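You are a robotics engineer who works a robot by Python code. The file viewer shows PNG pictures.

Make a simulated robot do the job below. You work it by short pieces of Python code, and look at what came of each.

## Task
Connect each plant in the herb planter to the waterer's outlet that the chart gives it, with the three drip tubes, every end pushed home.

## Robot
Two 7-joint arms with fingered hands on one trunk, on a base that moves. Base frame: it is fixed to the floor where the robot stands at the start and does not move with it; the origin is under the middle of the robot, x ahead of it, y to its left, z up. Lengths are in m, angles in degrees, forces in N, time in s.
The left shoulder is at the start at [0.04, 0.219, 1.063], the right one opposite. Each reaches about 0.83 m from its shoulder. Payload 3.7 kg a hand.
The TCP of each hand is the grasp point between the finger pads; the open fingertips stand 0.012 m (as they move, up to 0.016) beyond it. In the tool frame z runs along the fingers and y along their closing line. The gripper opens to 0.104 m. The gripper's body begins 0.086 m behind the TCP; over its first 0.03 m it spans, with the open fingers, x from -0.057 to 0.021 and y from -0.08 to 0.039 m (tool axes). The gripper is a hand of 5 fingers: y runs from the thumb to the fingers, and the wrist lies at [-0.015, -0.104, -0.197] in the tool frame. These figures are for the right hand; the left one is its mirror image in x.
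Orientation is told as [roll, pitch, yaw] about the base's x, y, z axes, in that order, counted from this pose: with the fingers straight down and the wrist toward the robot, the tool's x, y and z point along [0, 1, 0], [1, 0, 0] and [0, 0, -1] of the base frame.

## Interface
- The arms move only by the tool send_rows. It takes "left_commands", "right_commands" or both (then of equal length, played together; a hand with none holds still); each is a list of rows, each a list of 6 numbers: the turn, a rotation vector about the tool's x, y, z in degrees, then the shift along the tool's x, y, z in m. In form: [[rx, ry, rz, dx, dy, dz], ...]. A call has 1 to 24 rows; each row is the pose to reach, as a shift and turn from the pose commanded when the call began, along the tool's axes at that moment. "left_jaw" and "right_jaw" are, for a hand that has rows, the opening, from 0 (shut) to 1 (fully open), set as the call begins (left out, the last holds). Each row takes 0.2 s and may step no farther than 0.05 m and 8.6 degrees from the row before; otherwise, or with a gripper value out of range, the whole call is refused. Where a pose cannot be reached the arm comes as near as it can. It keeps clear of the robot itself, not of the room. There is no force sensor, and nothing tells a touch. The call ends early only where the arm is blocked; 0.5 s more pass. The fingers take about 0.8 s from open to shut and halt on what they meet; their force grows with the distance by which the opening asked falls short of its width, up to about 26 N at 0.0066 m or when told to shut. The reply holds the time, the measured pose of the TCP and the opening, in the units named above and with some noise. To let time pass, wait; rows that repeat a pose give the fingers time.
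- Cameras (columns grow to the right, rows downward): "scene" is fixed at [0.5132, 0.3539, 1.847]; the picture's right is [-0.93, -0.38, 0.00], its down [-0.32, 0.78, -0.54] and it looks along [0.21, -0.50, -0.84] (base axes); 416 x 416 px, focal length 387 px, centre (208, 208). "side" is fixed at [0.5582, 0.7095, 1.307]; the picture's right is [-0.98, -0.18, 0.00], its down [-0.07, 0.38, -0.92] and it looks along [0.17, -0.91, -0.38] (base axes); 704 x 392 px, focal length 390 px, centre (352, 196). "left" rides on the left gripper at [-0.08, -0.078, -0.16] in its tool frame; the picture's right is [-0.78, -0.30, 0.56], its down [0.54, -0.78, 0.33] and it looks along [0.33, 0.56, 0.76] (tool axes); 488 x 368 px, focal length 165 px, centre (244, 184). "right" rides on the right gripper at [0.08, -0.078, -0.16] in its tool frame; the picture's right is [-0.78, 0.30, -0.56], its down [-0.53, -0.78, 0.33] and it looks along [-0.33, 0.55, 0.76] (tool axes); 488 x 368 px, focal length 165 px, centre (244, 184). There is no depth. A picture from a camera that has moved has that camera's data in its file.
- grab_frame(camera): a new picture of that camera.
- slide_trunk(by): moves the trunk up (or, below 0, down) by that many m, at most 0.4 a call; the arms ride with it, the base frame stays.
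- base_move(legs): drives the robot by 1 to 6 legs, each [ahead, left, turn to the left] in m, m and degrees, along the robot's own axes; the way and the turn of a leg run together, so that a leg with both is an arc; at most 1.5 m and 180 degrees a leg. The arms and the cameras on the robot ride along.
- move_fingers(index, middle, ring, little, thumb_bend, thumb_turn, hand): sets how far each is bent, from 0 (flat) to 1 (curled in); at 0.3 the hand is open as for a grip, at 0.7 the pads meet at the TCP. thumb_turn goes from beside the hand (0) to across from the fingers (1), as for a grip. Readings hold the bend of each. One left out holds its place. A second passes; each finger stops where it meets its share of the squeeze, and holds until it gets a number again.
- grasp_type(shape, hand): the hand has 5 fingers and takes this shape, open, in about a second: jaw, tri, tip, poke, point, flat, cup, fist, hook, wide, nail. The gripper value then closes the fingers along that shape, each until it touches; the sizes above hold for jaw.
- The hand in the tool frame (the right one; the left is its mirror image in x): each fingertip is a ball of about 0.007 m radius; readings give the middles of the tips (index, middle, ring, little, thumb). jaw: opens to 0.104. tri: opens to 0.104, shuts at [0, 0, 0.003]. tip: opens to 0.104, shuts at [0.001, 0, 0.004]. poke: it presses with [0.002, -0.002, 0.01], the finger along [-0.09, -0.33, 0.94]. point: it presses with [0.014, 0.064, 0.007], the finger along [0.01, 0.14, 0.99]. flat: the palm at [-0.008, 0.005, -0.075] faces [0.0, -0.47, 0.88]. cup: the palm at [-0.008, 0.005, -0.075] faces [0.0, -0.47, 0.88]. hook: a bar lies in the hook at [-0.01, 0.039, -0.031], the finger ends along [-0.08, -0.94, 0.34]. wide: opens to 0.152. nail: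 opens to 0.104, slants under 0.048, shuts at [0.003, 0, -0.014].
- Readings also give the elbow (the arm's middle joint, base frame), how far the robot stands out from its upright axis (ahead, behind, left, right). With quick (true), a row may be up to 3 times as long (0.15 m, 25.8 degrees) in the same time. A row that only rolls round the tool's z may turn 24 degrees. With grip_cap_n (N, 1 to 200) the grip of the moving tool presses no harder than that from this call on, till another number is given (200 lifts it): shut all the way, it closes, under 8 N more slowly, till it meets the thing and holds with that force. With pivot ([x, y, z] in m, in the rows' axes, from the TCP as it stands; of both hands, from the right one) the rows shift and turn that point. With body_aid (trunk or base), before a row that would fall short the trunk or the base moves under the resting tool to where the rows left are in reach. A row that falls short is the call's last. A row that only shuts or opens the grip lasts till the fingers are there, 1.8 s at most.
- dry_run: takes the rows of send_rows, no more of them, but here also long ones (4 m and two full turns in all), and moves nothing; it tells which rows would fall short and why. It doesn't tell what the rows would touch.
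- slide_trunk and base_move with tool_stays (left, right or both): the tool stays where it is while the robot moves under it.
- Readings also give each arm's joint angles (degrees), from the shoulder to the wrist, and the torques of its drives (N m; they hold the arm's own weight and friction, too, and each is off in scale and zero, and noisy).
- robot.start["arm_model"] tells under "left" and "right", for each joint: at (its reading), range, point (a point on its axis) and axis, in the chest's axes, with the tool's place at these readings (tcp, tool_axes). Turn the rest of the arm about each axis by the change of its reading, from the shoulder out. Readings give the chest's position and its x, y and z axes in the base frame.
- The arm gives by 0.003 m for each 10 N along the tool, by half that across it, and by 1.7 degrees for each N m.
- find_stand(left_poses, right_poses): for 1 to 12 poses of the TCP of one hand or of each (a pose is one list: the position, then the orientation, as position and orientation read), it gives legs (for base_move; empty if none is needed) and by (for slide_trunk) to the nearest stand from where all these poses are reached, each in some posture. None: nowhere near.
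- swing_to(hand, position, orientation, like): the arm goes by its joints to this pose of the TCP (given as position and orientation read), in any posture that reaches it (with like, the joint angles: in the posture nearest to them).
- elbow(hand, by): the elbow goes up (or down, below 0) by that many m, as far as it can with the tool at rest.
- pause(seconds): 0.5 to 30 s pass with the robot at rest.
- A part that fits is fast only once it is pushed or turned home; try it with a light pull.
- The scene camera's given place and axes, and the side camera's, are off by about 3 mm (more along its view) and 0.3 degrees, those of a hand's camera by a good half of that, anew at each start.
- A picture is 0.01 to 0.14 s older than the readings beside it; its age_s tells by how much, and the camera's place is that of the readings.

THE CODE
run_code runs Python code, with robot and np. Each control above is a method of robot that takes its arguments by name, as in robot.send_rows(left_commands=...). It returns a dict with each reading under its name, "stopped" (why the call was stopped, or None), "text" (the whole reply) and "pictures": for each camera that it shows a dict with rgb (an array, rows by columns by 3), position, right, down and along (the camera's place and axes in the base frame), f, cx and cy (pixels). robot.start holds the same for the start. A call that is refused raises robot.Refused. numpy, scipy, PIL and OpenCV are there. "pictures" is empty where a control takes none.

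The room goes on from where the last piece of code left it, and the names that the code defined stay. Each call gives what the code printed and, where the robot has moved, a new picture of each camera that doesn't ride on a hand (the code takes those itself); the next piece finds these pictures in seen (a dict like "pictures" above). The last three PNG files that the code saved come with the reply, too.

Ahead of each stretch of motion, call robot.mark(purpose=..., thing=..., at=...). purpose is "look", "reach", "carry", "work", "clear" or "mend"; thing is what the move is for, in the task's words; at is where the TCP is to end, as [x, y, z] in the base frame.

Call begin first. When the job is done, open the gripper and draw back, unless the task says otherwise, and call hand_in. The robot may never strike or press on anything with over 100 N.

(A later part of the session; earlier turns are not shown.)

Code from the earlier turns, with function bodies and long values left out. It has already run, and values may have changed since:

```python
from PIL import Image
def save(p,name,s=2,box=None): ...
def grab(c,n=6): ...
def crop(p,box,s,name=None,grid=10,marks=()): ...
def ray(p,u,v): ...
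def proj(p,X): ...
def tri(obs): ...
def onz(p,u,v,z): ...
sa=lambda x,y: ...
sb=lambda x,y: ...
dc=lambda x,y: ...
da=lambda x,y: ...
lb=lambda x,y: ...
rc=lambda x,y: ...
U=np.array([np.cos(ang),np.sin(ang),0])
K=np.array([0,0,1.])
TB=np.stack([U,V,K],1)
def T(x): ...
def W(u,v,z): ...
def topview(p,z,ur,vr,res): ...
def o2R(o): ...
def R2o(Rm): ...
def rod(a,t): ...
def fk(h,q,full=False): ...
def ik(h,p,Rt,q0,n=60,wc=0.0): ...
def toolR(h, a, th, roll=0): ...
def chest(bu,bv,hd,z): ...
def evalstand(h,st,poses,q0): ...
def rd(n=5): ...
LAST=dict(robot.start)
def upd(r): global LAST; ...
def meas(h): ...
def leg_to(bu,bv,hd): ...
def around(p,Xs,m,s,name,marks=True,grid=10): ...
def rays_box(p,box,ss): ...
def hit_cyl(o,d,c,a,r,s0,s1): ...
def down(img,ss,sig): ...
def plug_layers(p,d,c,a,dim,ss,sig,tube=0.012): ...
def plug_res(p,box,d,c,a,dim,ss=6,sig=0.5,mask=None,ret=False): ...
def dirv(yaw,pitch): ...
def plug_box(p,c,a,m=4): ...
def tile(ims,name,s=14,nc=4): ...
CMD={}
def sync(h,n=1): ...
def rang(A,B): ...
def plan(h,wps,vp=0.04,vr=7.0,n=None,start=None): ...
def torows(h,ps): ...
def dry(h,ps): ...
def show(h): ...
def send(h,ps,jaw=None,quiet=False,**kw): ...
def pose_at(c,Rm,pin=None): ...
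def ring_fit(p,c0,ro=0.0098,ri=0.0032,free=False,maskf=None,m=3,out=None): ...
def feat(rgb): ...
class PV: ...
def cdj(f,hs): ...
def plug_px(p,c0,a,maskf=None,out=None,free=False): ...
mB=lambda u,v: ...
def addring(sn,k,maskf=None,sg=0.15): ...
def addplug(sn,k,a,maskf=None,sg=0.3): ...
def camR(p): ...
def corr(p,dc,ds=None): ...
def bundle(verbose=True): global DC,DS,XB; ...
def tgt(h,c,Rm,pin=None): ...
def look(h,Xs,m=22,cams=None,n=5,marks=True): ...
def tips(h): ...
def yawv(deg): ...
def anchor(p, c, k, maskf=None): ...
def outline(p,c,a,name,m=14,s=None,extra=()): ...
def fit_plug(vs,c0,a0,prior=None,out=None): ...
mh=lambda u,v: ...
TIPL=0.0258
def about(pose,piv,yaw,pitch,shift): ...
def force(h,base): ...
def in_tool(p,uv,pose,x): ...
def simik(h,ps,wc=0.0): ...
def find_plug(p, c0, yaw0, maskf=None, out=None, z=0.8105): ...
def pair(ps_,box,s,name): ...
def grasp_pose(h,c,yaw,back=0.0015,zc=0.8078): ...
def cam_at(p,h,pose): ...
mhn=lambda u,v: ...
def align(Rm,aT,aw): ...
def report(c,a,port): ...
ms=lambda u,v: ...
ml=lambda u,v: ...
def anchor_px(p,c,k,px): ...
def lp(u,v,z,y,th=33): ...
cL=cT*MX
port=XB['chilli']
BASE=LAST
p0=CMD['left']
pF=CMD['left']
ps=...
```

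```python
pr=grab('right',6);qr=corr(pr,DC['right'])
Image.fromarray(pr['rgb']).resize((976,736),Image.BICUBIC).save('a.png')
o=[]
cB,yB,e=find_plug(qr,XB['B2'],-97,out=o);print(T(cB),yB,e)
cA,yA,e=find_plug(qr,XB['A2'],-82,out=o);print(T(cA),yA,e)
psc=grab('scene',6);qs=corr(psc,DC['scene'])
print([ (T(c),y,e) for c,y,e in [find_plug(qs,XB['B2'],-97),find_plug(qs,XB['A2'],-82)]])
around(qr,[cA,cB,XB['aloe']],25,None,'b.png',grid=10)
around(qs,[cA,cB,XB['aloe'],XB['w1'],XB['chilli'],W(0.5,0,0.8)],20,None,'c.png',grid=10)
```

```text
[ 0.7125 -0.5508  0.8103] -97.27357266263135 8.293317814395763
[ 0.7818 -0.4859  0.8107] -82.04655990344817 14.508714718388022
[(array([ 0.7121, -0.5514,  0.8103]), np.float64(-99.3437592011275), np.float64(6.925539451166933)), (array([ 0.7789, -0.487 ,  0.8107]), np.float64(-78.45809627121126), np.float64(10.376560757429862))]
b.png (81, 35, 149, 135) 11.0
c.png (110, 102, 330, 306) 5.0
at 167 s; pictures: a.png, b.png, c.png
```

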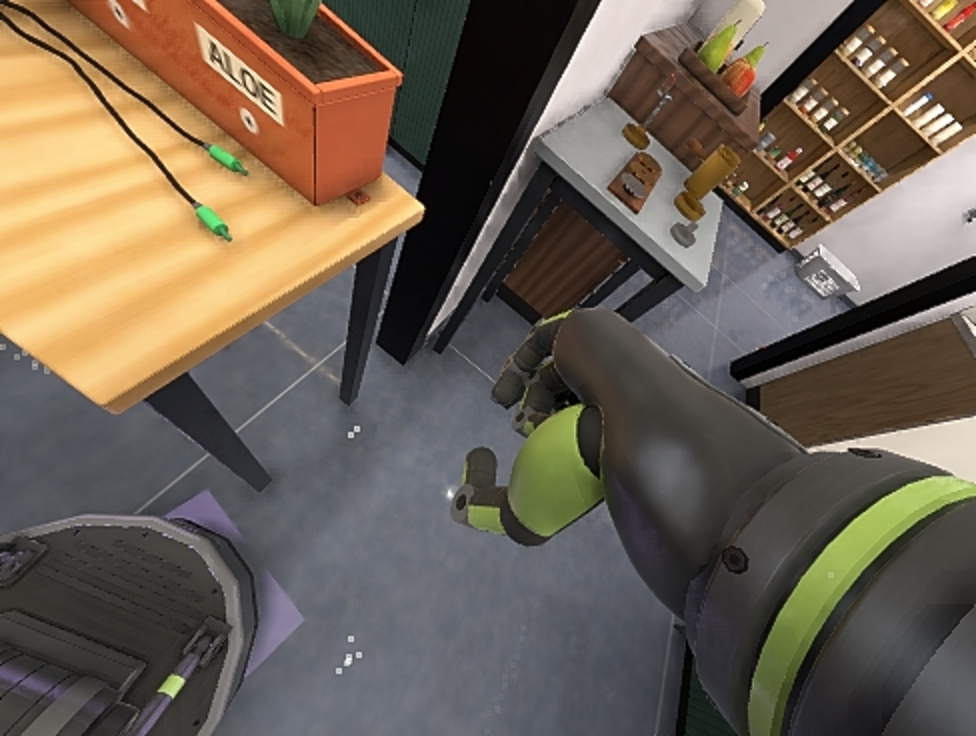

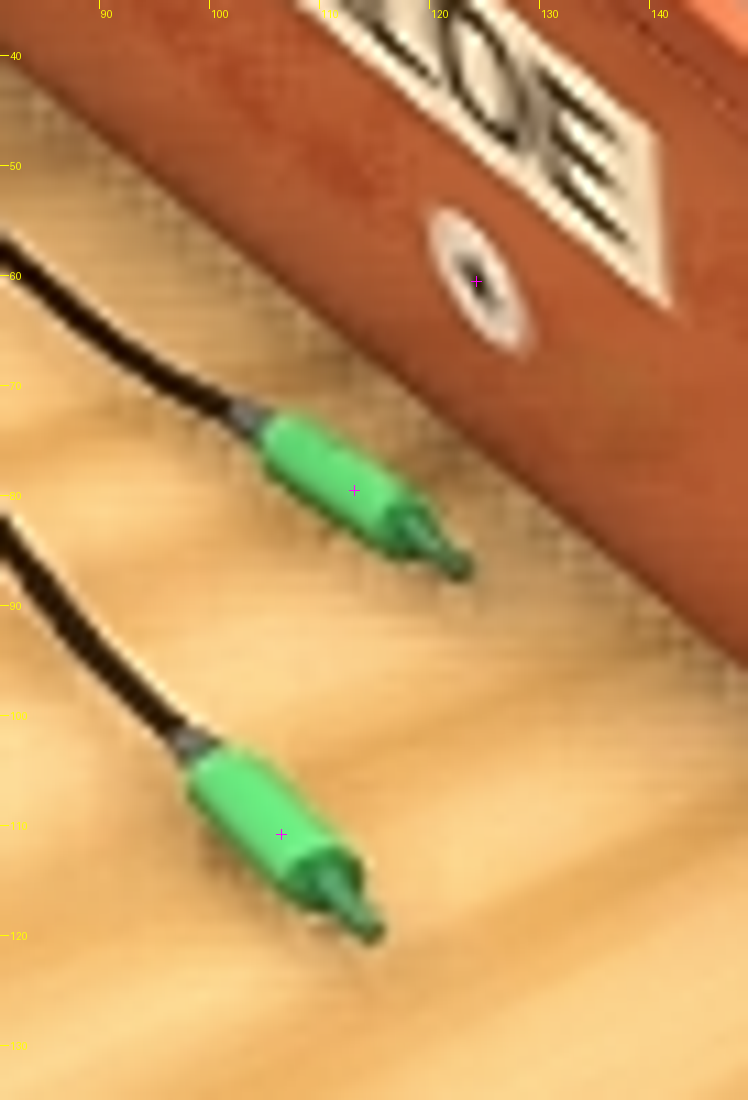

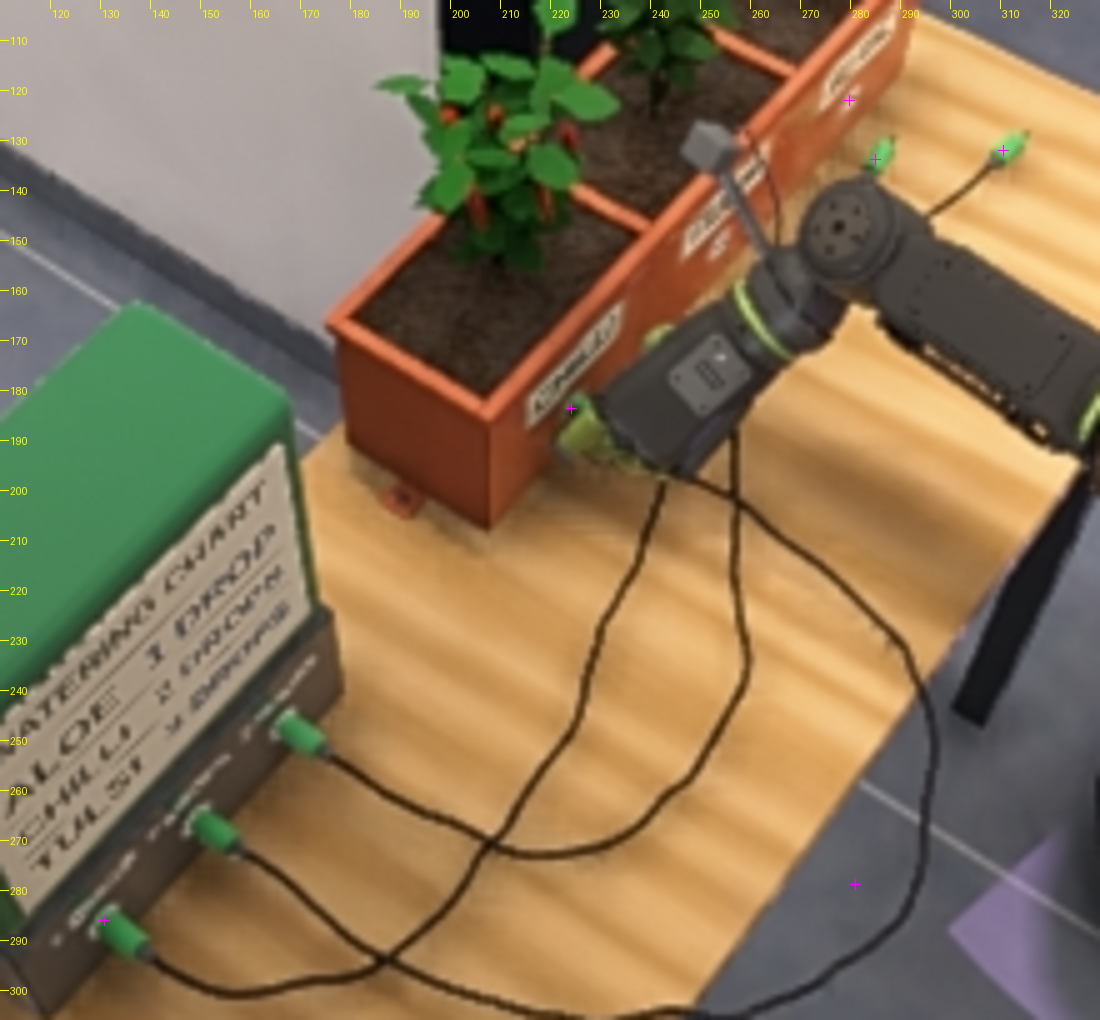

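```python
XB['B2']=W(0.7123,-0.5510,0.8104);yB=-98
p0=CMD['left']
gB=grasp_pose('left',XB['B2'],yB,back=0.0025,zc=0.8075)
hov=(gB[0]+K*0.03,gB[1])
w1=(p0[0]+W(-0.012,0,0.035),p0[1])
w2=tgt('left',W(0.735,-0.22,0.905),toolR('left',yawv(-15),33),cL)
w3=tgt('left',W(0.705,-0.42,0.895),toolR('left',yawv(-68),33),cL)
rel=[(p0[0]+U*0.0025,p0[1])]*2
ps=plan('left',[w1,w2,w3,hov],start=rel[-1])
print(len(ps))
r=dry('left',(rel+ps)[:24])
for q in ps: print(T(q[0]))
```

```text
18
20 rows; every row is in reach
left fingertips at the last pose, as now bent (base frame): [[0.559, -0.72, 0.835], [0.56, -0.682, 0.867], [0.565, -0.664, 0.864], [0.568, -0.653, 0.862], [0.539, -0.708, 0.838]]
[ 0.8012 -0.1463  0.8475]
[ 0.7879 -0.1471  0.8707]
[ 0.7634 -0.1721  0.8837]
[ 0.7419 -0.2097  0.8904]
[ 0.7339 -0.2375  0.8907]
[ 0.7276 -0.2632  0.8903]
[ 0.7222 -0.2878  0.8896]
[ 0.7176 -0.3119  0.8886]
[ 0.714  -0.3359  0.8873]
[ 0.7112 -0.36    0.8857]
[ 0.7094 -0.3848  0.8839]
[ 0.7085 -0.4107  0.8817]
[ 0.7085 -0.4378  0.8781]
[ 0.7089 -0.4659  0.869 ]
[ 0.7097 -0.4949  0.8556]
[ 0.7113 -0.5246  0.8395]
[ 0.713  -0.5473  0.8269]
[ 0.7137 -0.5549  0.8226]
at 167 s; pictures: scene, side
```

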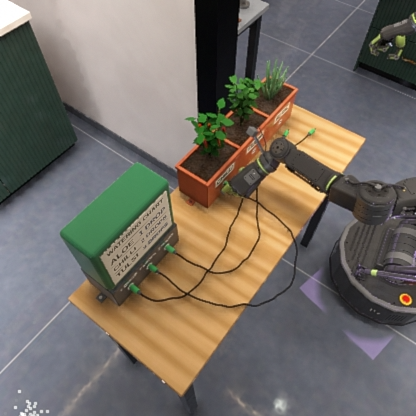

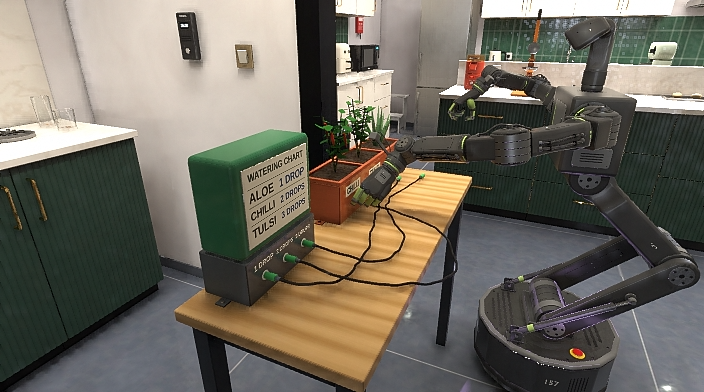

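```python
robot.mark(purpose='clear',thing='tube end in the CHILLI port',at=[float(x) for x in w1[0]])
send('left',rel,jaw=0.27,quiet=True);print(LAST['left_grip_width'])
if LAST['left_grip_width']>0.024:
    robot.mark(purpose='reach',thing='free end of the tube from the 3 DROPS outlet',at=[float(x) for x in gB[0]])
    send('left',ps)
    BASE=LAST
    P44=look('left',[XB['B2']+yawv(yB)*0.03,XB['B2']-yawv(yB)*0.03,XB['B2']+K*0.03],m=25,cams=['left','right'],marks=False)
    p=grab('side',6);around(corr(p,DC['side']),[XB['chilli'],XB['chilli']-U*0.05],18,None,'c.png',marks=False,grid=5)
```

```text
0.0254
left t 173.1 tcp [ 0.7111 -0.5544  0.8233] meas-cmd mm [-2.6  0.5  0.7] rot [-0.4   0.06 -0.2 ] w 0.029 stopped None
   tips [-0.0016, 0.0207, -0.0141] [-0.0021, -0.0223, -0.0167] bend [0.71, 0.93, 0.95, 0.96, 0.5, 1.0] 
   q [89.2, 37.8, -104.4, 96.2, -101.4, 27.3, -120.9] tq [10.3, 0.34, 8.81, -0.08, -0.03, -0.67, -0.17] elbow [ 0.4245 -0.2146  1.057 ] chest [ 0.1913 -0.6581  1.064 ]
a.png (188, 176, 299, 259) 9.90990990990991
b.png (72, 73, 142, 146) 15.068493150684931
c.png (335, 182, 386, 221) 21.568627450980394
at 173 s; pictures: scene, side, a.png, b.png, c.png
```

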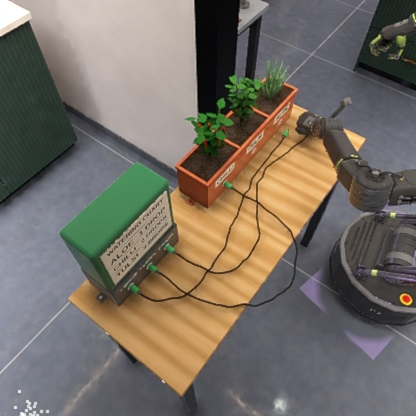

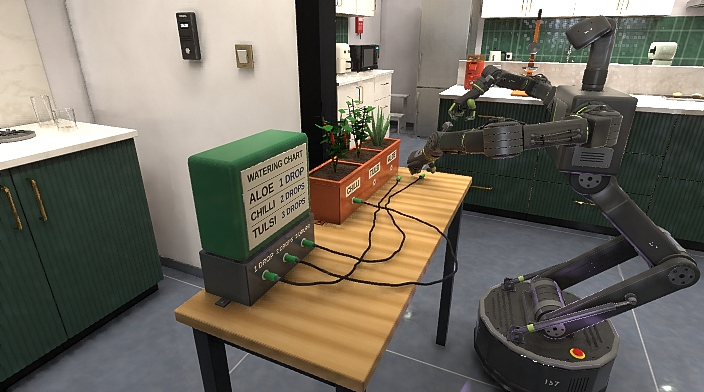

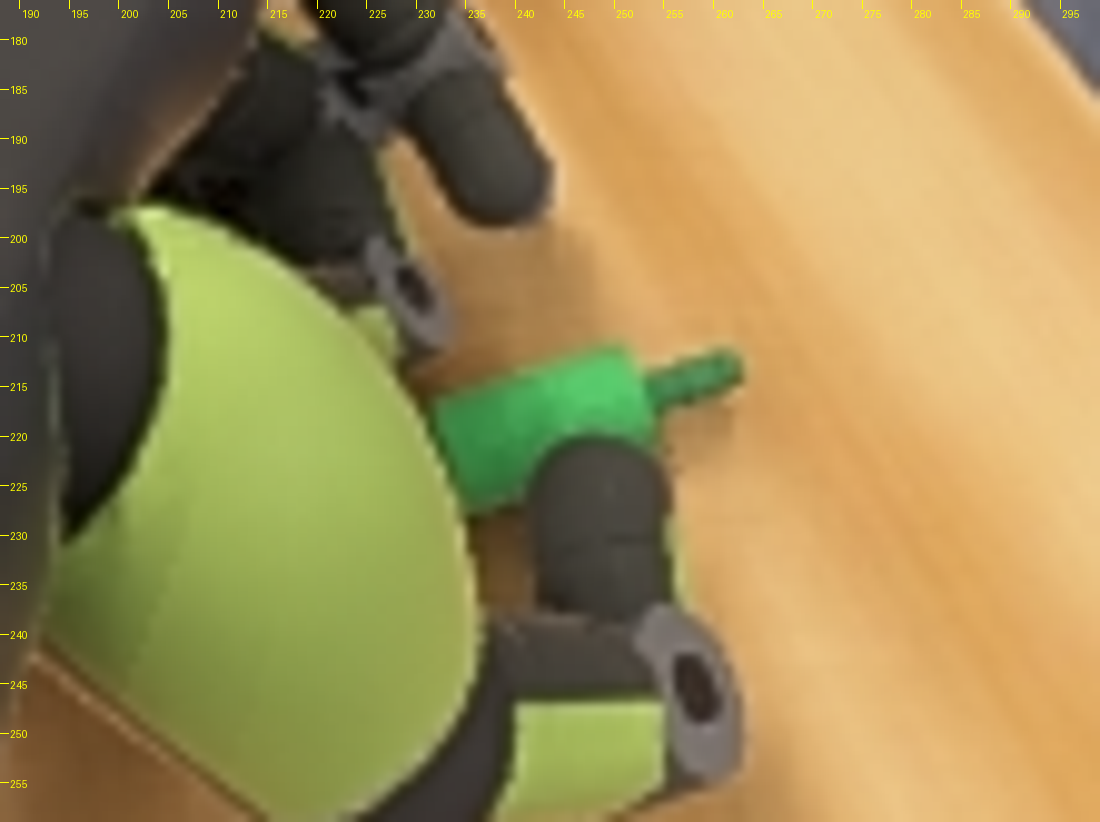

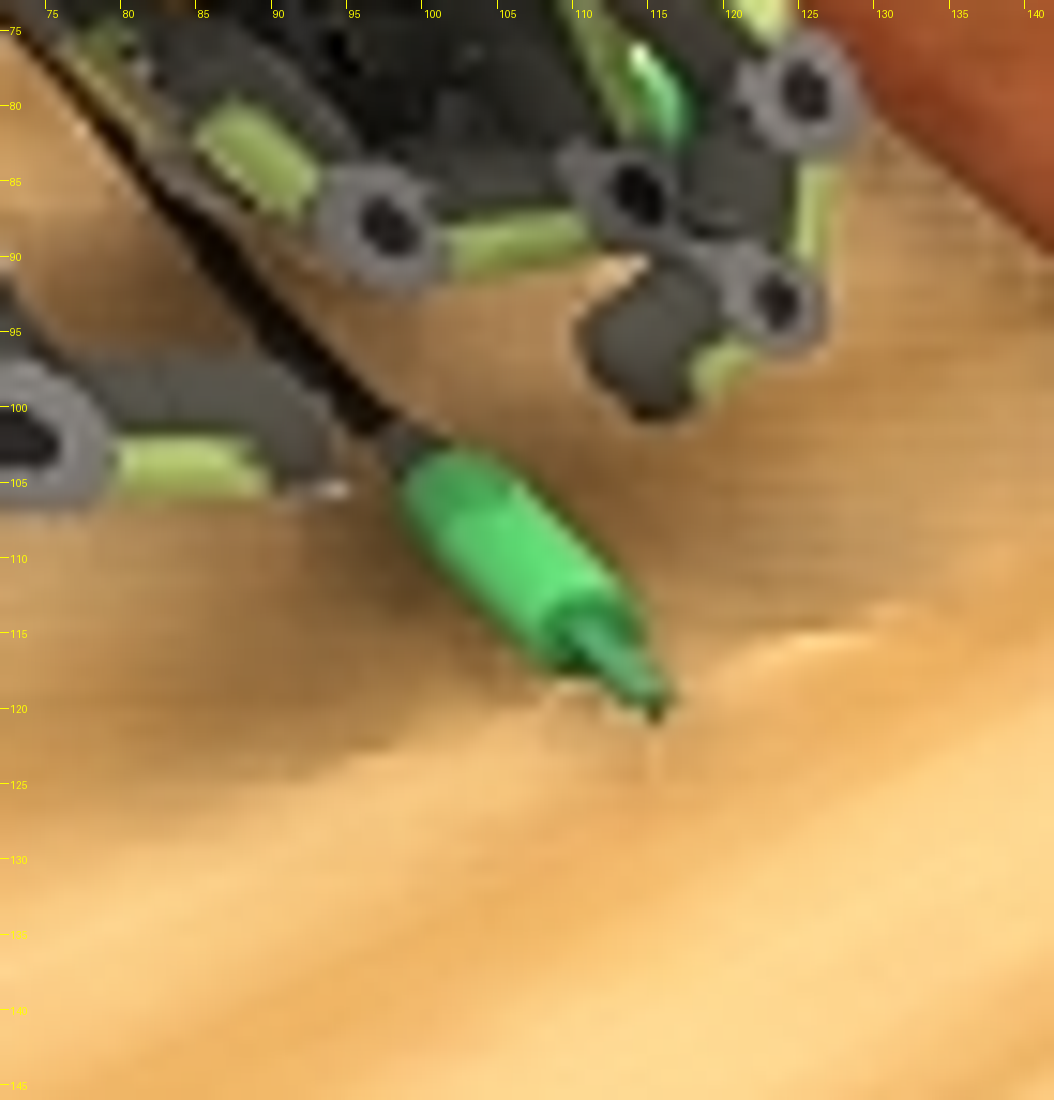

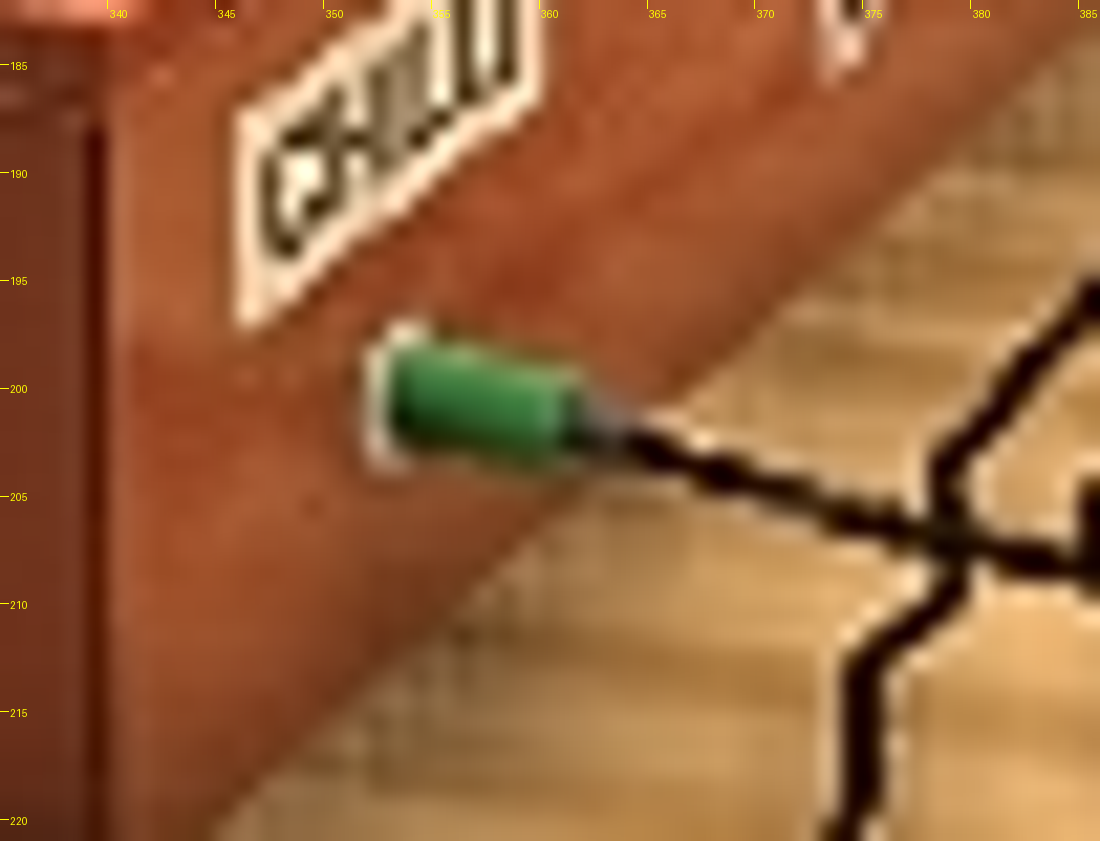

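```python
qL=corr(P44['left'],DC['left'])
mf=lambda u,v: ~((((u-248.3)/7.8)**2+((v-226)/7.2)**2<1)|((v>226)&(u>240))|(u<232.5+(v-215)*0.33))
o=[];c1,y1,e=find_plug(qL,XB['B2'],yB,maskf=mf,out=o);print(T(c1),y1,e)
outline(qL,c1,yawv(y1),'a.png')
q2=dict(qL,position=qL['position']-K*0.027)
print('after descent: rear, centre, front',np.round(proj(q2,np.array([c1-yawv(y1)*0.013,c1,c1+yawv(y1)*0.013])),1))
print('cam pos vs cmd', np.round((P44['left']['position']-(CMD['left'][0]+CMD['left'][1]@np.array([-0.08,-0.078,-0.16])))@TB*1e3,1))
print([np.round((t-c1)@np.stack([yawv(y1),yawv(y1+90),K],1)*1e3,1) for t in tips('left')])
```

```text
[ 0.7139 -0.55    0.8104] -95.80822939300603 5.092171774049724
after descent: rear, centre, front [[230.9 213.5]
 [242.  209.7]
 [252.9 206. ]]
cam pos vs cmd [-1.9  0.4  2.6]
[array([-0.9, 18.6, 25.6]), array([ -3.7, -24.3,  28. ])]
at 173 s; pictures: a.png
```

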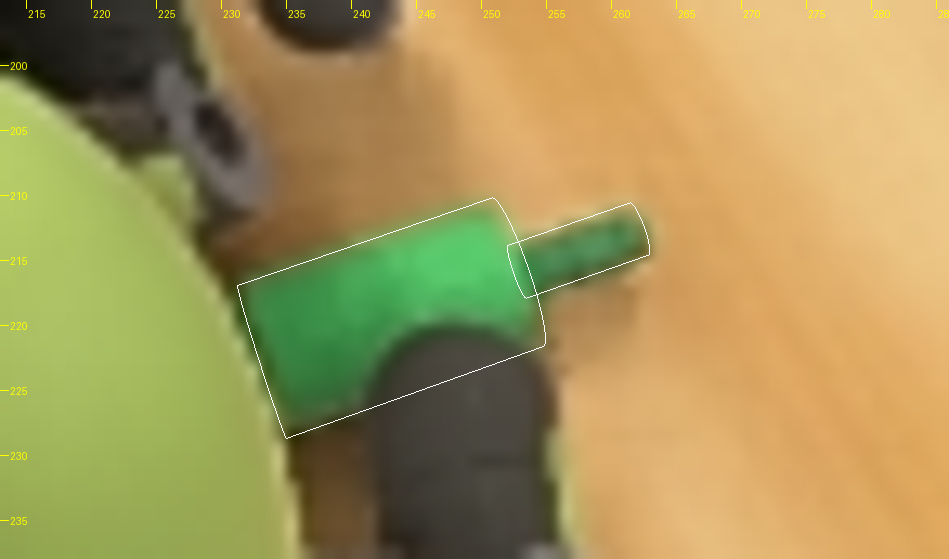

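```python
g=grasp_pose('left',c1,-96.5,back=0.0045,zc=0.8075);g=(g[0]+W(0.0010,-0.0004,0),g[1])
print('shift',np.round((g[0]-CMD['left'][0])@TB*1e3,1))
robot.mark(purpose='reach',thing='free end of the tube from the 3 DROPS outlet',at=[float(x) for x in g[0]])
send('left',plan('left',[(g[0]+K*0.012,g[1]),g],n=4));print(force('left',BASE))
P45=look('left',[c1+yawv(yB)*0.03,c1-yawv(yB)*0.03],m=22,cams=['left','right'],marks=False)
```

```text
shift [  2.9   2.6 -30. ]
left t 174.4 tcp [ 0.7157 -0.5533  0.7963] meas-cmd mm [-0.9 -1.1  3.7] rot [-0.22 -0.18 -0.1 ] w 0.029 stopped None
   tips [-0.0016, 0.0207, -0.0141] [-0.0021, -0.0223, -0.0167] bend [0.71, 0.94, 0.95, 0.96, 0.5, 1.0] 
   q [85.7, 36.8, -104.9, 94.3, -107.2, 25.3, -116.9] tq [9.09, -0.29, 6.39, -0.13, -0.14, -0.16, -0.15] elbow [ 0.4251 -0.2195  1.0409] chest [ 0.191  -0.6584  1.0648]
[ 1.3 -1.5 -5.1]
a.png (190, 175, 300, 247) 10.0
b.png (75, 78, 139, 142) 17.1875
at 175 s; pictures: scene, side, a.png, b.png
```

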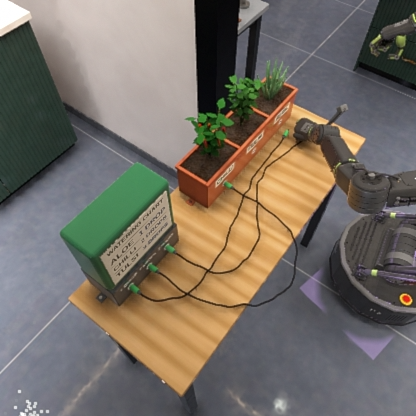

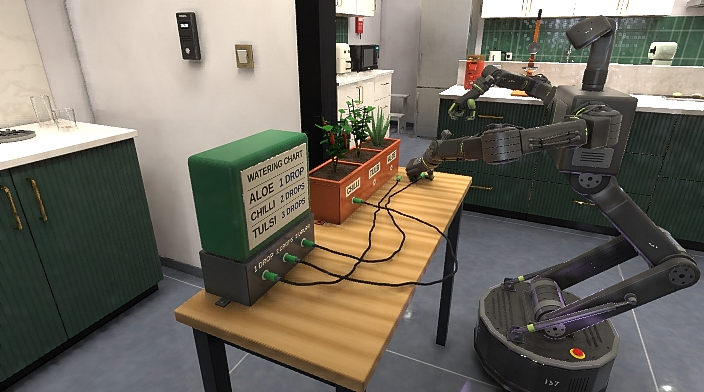

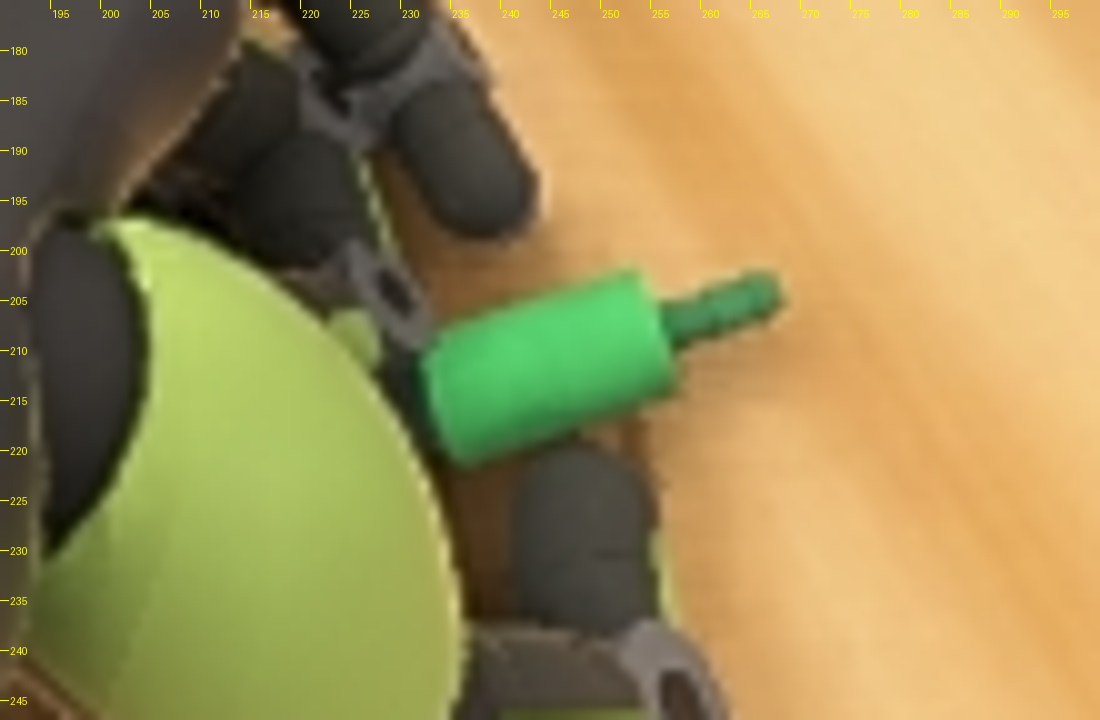

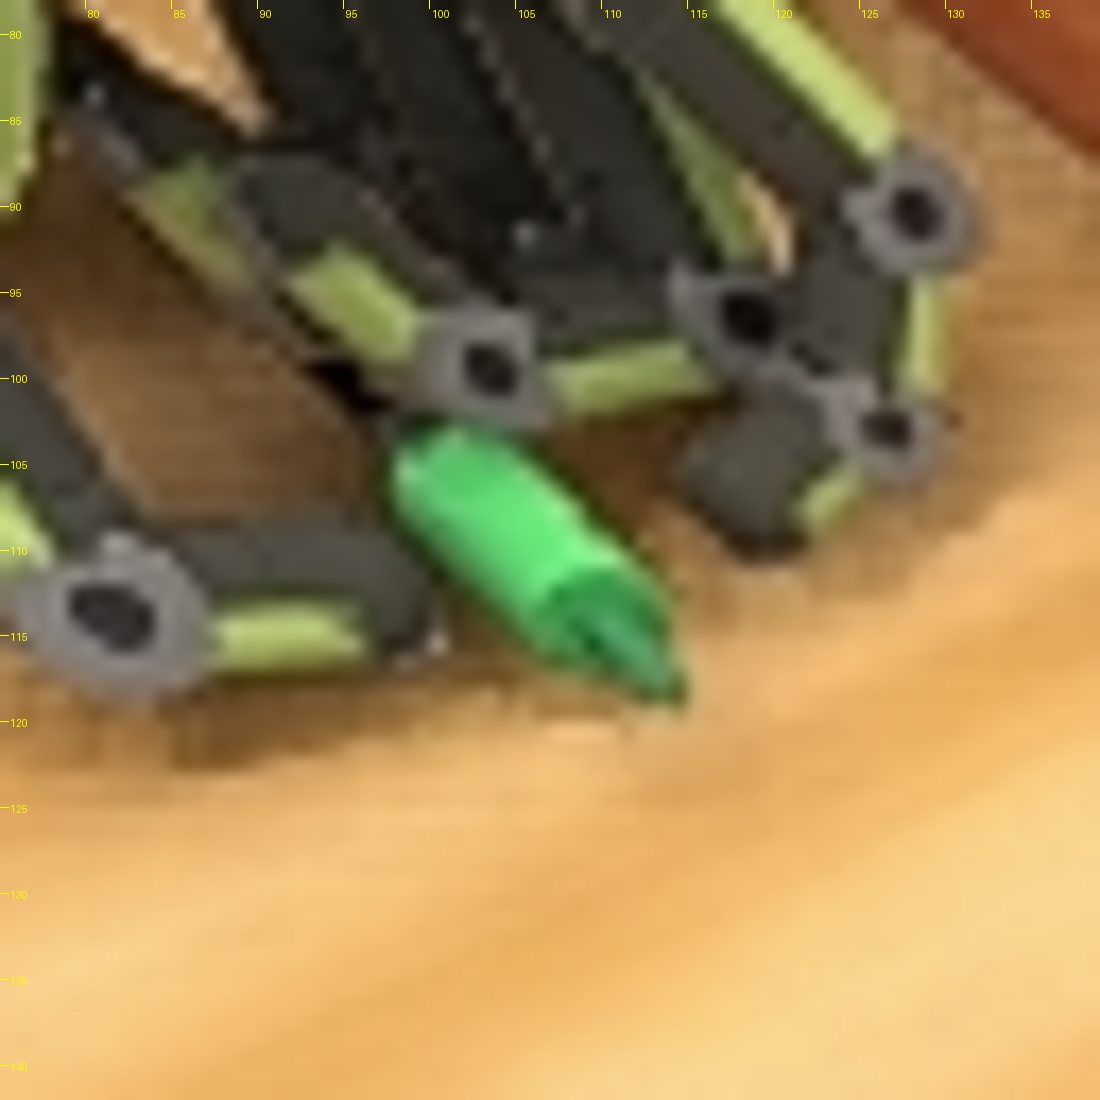

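```python
g=CMD['left']
send('left',[g],jaw=0,grip_cap_n=5)
if LAST['left_grip_width']>0.0125: send('left',[g])
if LAST['left_grip_width']<0.0135:
    robot.mark(purpose='carry',thing='tube from the 3 DROPS outlet to the TULSI port',at=[float(x) for x in XB['tulsi']-U*0.035-K*0.018])
    send('left',[(g[0]+K*d,g[1]) for d in (0.003,0.010,0.018,0.026)],grip_cap_n=18)
P46=look('left',[c1+yawv(yB)*0.03+K*0.02,c1-yawv(yB)*0.03+K*0.02],m=22,cams=['left','right'],marks=False)
```

```text
left t 176.4 tcp [ 0.7154 -0.5547  0.7955] meas-cmd mm [-1.2 -2.5  2.9] rot [-0.21 -0.08 -0.1 ] w 0.01 stopped None
   tips [-0.004, 0.0079, -0.0141] [-0.0034, -0.0181, -0.015] bend [0.75, 0.95, 0.98, 0.98, 0.5, 1.0] 
   q [85.7, 36.8, -105.0, 94.3, -107.2, 25.3, -117.0] tq [9.2, 0.4, 7.38, -0.1, -0.04, -0.47, -0.19] elbow [ 0.4251 -0.2195  1.0409] chest [ 0.1912 -0.6583  1.0648]
left t 177.7 tcp [ 0.7159 -0.5539  0.8188] meas-cmd mm [-0.7 -1.6  0.2] rot [ 0.01  0.1  -0.1 ] w 0.0061 stopped None
   tips [-0.0055, 0.0093, -0.012] [-0.0024, -0.0148, -0.0152] bend [0.74, 1.0, 1.0, 1.0, 0.5, 1.0] 
   q [90.6, 37.3, -106.1, 96.0, -103.0, 26.7, -117.4] tq [10.65, -0.24, 9.13, -0.48, -0.05, -0.58, -0.16] elbow [ 0.4261 -0.2209  1.0565] chest [ 0.1912 -0.6588  1.0597]
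a.png (190, 176, 299, 248) 10.091743119266056
b.png (72, 69, 137, 135) 16.666666666666668
at 178 s; pictures: scene, side, a.png, b.png
```

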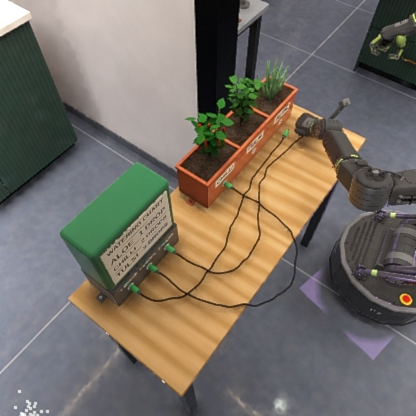

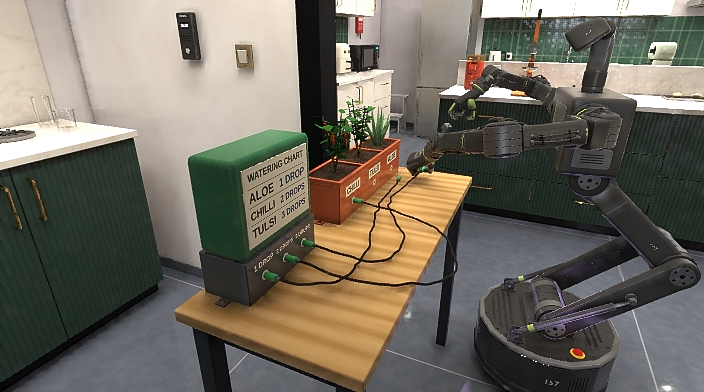

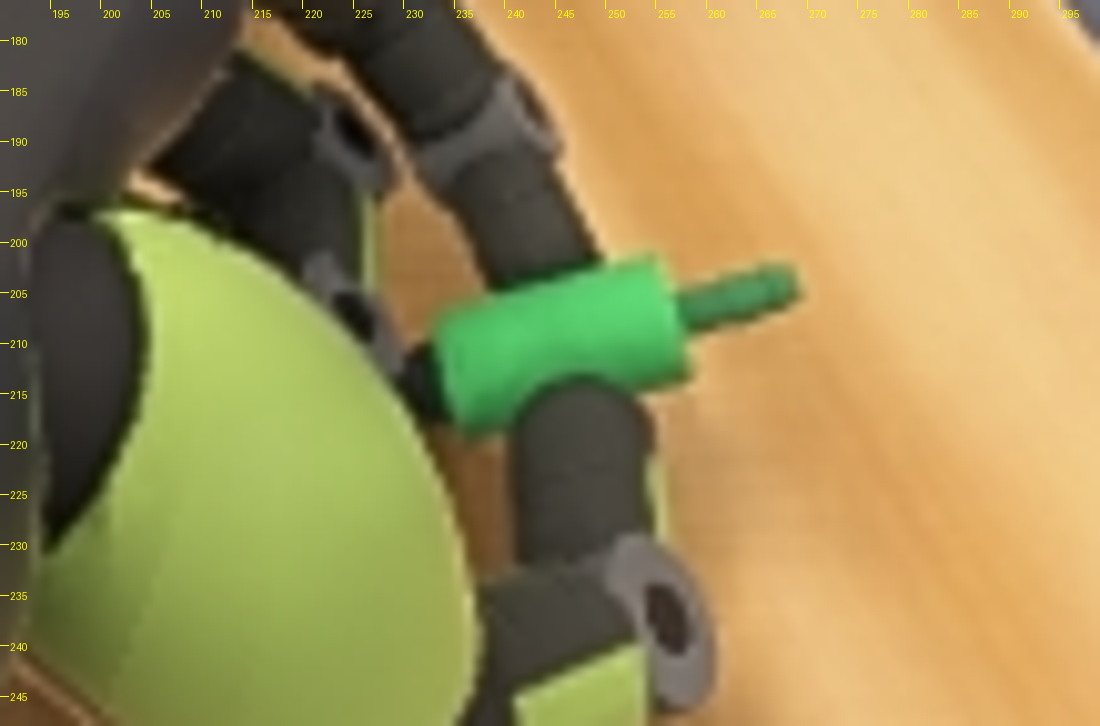

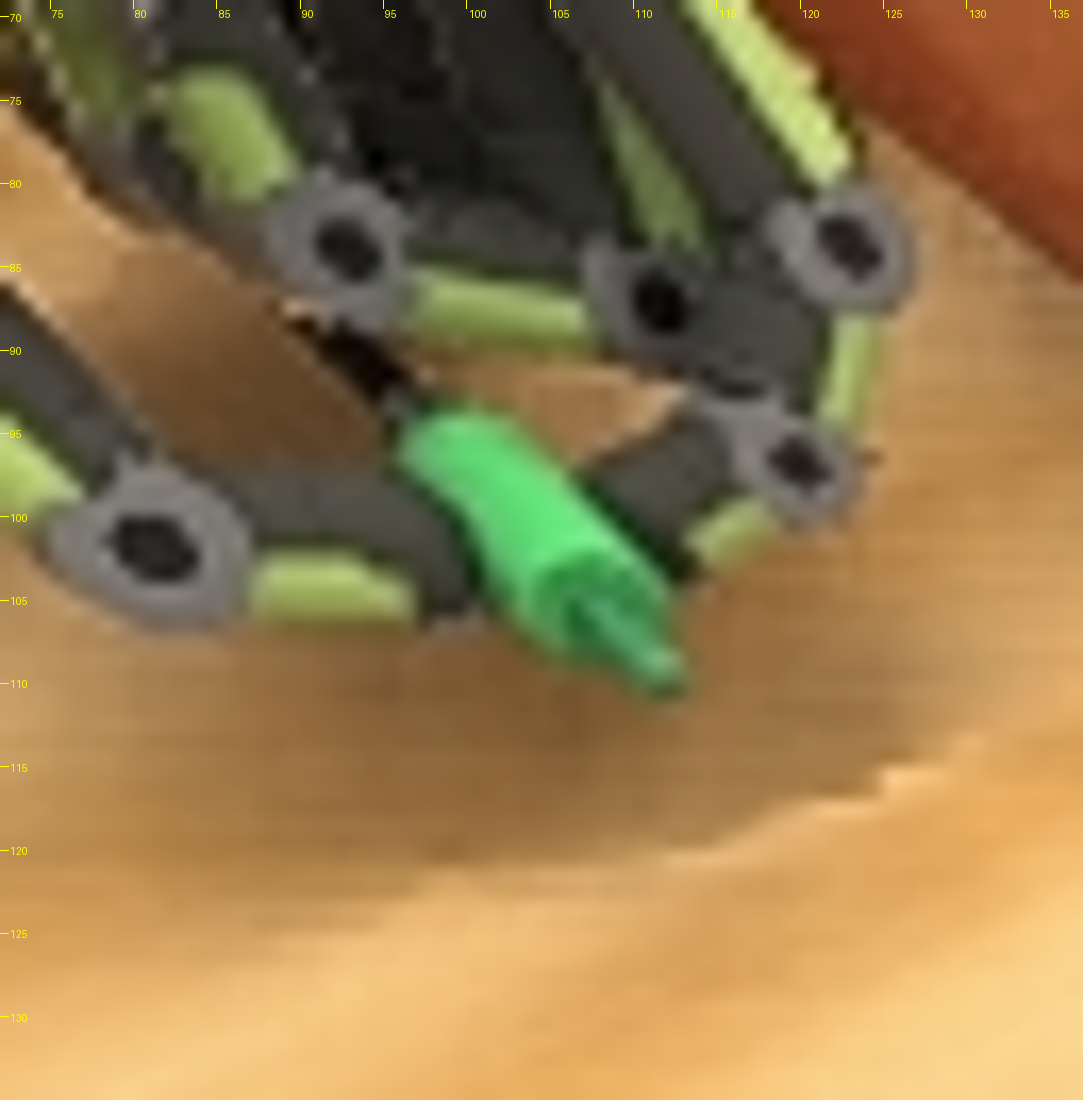

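```python
port=XB['tulsi']
fin=tgt('left',port-U*(TIPL+0.012)+W(0,-0.002,-0.005),toolR('left',yawv(1),33),cL)
w1=tgt('left',W(0.703,-0.525,0.848),toolR('left',yawv(-72),33),cL)
w2=tgt('left',W(0.705,-0.44,0.852),toolR('left',yawv(-35),33),cL)
w3=tgt('left',W(0.735,-0.35,0.848),toolR('left',yawv(-8),33),cL)
ps=plan('left',[w1,w2,w3,fin],vp=0.025,vr=5.5)
r=dry('left',ps)
if len(ps)<=24 and 'every row is in reach' in r['text']:
    robot.mark(purpose='carry',thing='tube from the 3 DROPS outlet to the TULSI port',at=[float(x) for x in fin[0]])
    send('left',ps);BASE=LAST
    P47=look('left',[port,port-U*0.05],m=18,cams=['left','side','right'],marks=False)
```

```text
20 rows; every row is in reach
left fingertips at the last pose, as now bent (base frame): [[0.67, -0.497, 0.843], [0.631, -0.498, 0.874], [0.614, -0.497, 0.871], [0.601, -0.494, 0.868], [0.661, -0.519, 0.844]]
left t 182.1 tcp [ 0.7761 -0.3184  0.8301] meas-cmd mm [-1.6 -0.8  0.8] rot [ 0.1 -0.1 -0.1] w 0.0062 stopped None
   tips [-0.0056, 0.0093, -0.0121] [-0.0048, -0.0163, -0.0158] bend [0.75, 1.0, 1.0, 1.0, 0.5, 1.0] 
   q [81.4, 34.0, -91.2, 87.7, -144.3, 93.1, -31.5] tq [11.02, 0.26, 7.44, -0.17, -0.85, 0.08, -0.1] elbow [ 0.4318 -0.2329  1.0245] chest [ 0.1922 -0.6599  1.0635]
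a.png (210, 174, 300, 233) 12.222222222222221
b.png (356, 164, 406, 202) 22.0
c.png (11, 0, 76, 24) 16.923076923076923
at 182 s; pictures: scene, side, a.png, b.png, c.png
```

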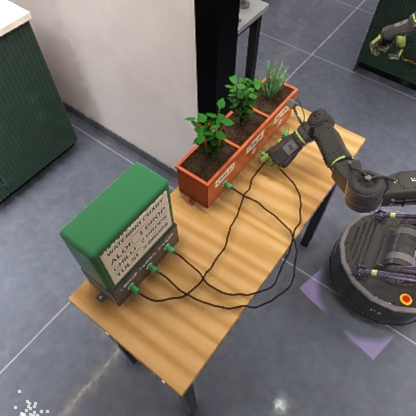

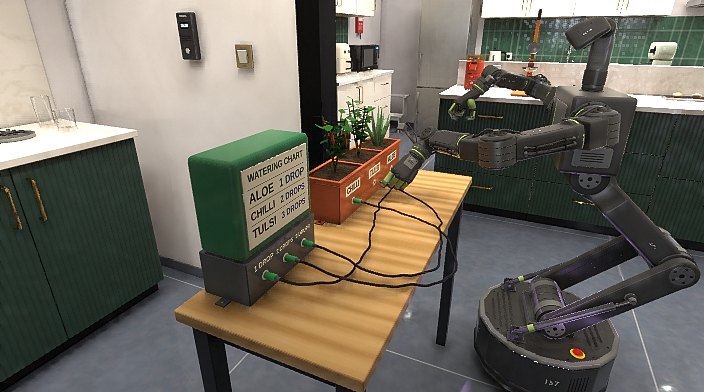

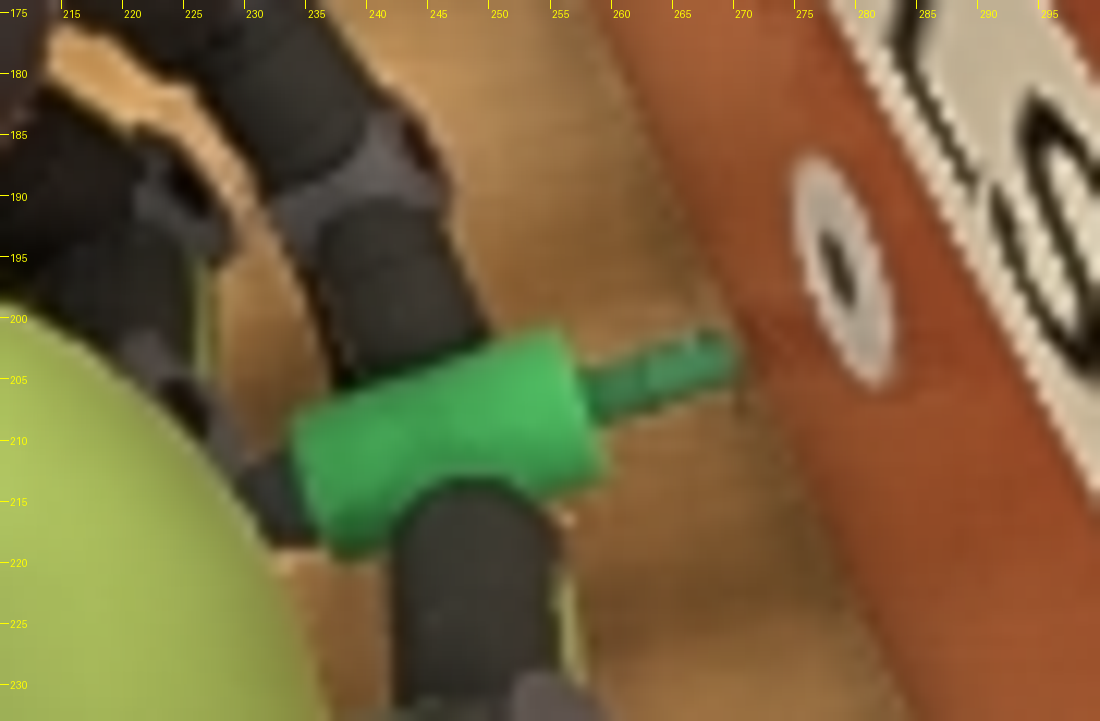

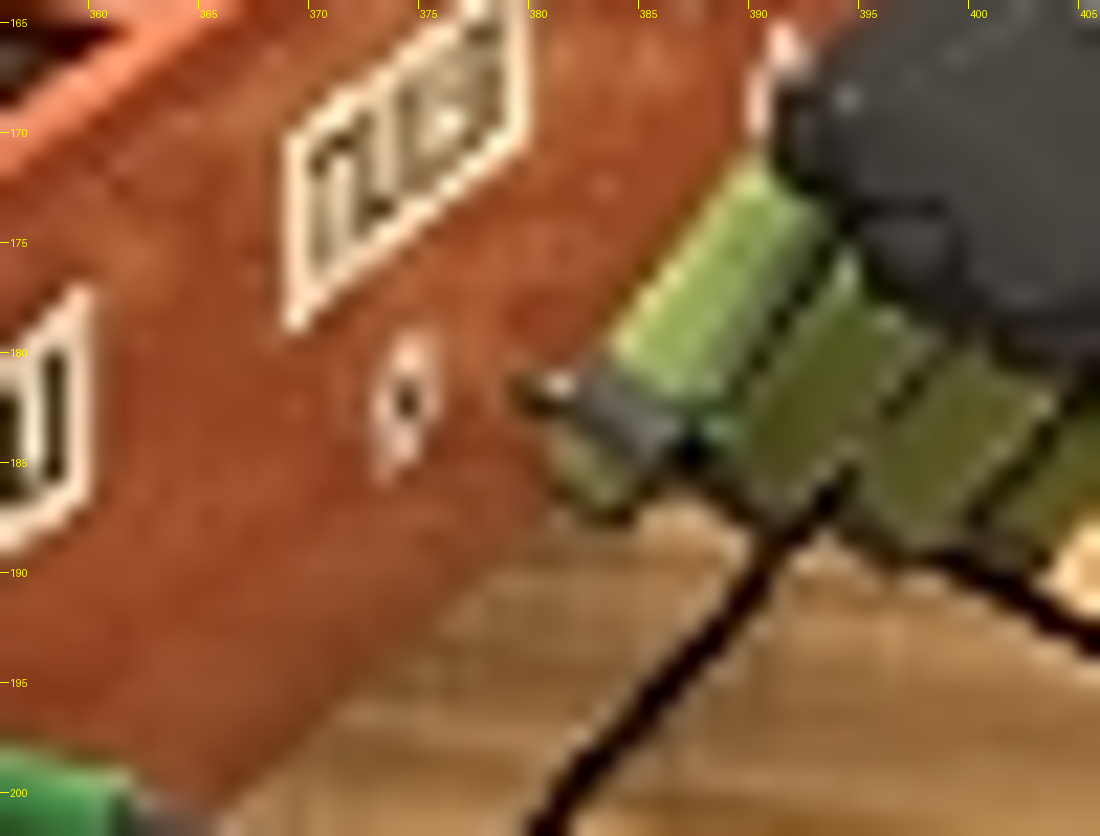

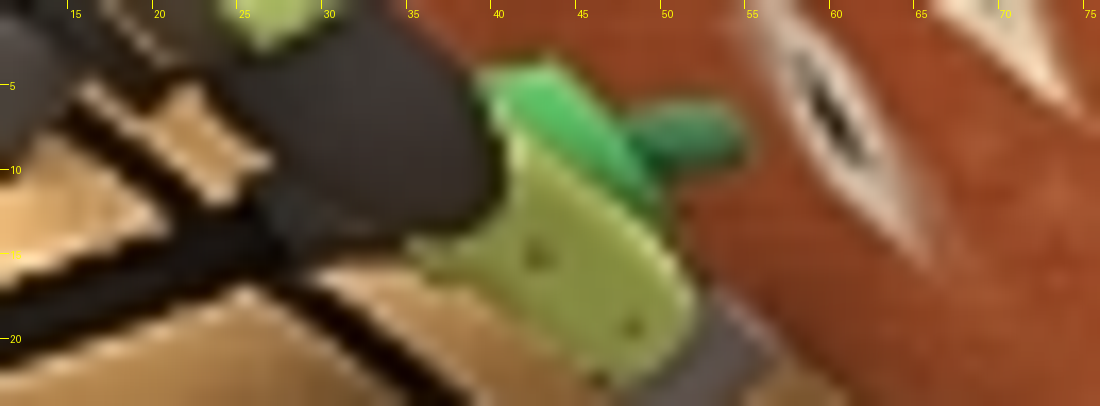

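```python
qL=anchor_px(P47['left'],'left','tulsi',(278.6,196.1))
qS=anchor_px(P47['side'],'side','tulsi',(374.35,182.3))
qR=anchor_px(P47['right'],'right','tulsi',(59.9,6.6))
for nm,obs in [('L+S',[(qL,270.1,202.8),(qS,379.3,181.6)]),('L+R',[(qL,270.1,202.8),(qR,53.7,7.9)]),('all',[(qL,270.1,202.8),(qS,379.3,181.6),(qR,53.7,7.9)])]:
    X,e=tri(obs);print(nm,np.round((X-port)@TB*1e3,1),e)
for pit in (0,6,12):
    for yw in (-4,0,4):
        a=dirv(np.radians(yw),np.radians(pit));print(pit,yw,np.round(proj(qL,X-a*0.0128),1),np.round(proj(qL,X-a*0.0388),1),np.round(proj(qR,X-a*0.0128),1),np.round(proj(qS,X-a*0.0388),1))
p,Rm=meas('left');cc=p+Rm@cL;print('centre by kinematics',np.round((cc-port)@TB*1e3,1))
```

```text
L+S [-14.   -6.8   2.9] [array([-0.86,  0.63]), array([-0.31, -0.14])]
L+R [-13.2  -4.8   0.6] [array([-1.03, -0.04]), array([0.72, 0.08])]
all [-14.4  -6.7   2.4] [array([-1.29,  0.87]), array([-0.22,  0.04]), array([ 0.32, -0.45])]
0 -4 [257.2 206.2] [233.  211.5] [46.3  7.3] [389.6 183.6]
0 0 [257.4 207. ] [233.6 213.9] [46.6  7.6] [390.  183.4]
0 4 [257.7 207.7] [234.3 216.2] [47.   7.9] [390.2 183.1]
6 -4 [257.2 206.8] [233.6 213.2] [46.7  8.1] [389.5 184.8]
6 0 [257.4 207.5] [234.1 215.4] [47.   8.4] [389.8 184.5]
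6 4 [257.7 208.2] [234.8 217.7] [47.4  8.7] [390.1 184.2]
12 -4 [257.4 207.3] [234.5 214.6] [47.2  9. ] [389.3 185.8]
12 0 [257.6 208. ] [235.  216.8] [47.5  9.3] [389.6 185.6]
12 4 [257.9 208.7] [235.7 219. ] [47.9  9.6] [389.9 185.3]
centre by kinematics [-38.9  -2.2  -5.6]
at 182 s; pictures: none, as the robot has not moved
```

```python
p0=CMD['left']
p1=(p0[0]+W(0.0098,0.0056,-0.0012),p0[1])
robot.mark(purpose='carry',thing='tube from the 3 DROPS outlet to the TULSI port',at=[float(x) for x in p1[0]])
send('left',plan('left',[p1],n=3));BASE=LAST
P48=look('left',[port,port-U*0.04],m=16,cams=['left','side','right'],marks=False)
```

```text
left t 183.2 tcp [ 0.7875 -0.3145  0.828 ] meas-cmd mm [ 0.  -2.5 -0.1] rot [ 0.1 -0.1 -0.2] w 0.0062 stopped None
   tips [-0.0056, 0.0093, -0.0121] [-0.0048, -0.0163, -0.0158] bend [0.75, 1.0, 1.0, 1.0, 0.5, 1.0] 
   q [81.4, 33.3, -91.3, 84.7, -144.3, 91.2, -32.8] tq [11.01, 0.71, 7.47, 0.07, -0.84, 0.1, -0.13] elbow [ 0.4397 -0.2333  1.0222] chest [ 0.1925 -0.6599  1.0635]
a.png (214, 183, 291, 235) 14.285714285714286
b.png (358, 166, 401, 200) 25.58139534883721
c.png (19, 0, 74, 22) 20.0
at 183 s; pictures: scene, side, a.png, b.png, c.png
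```

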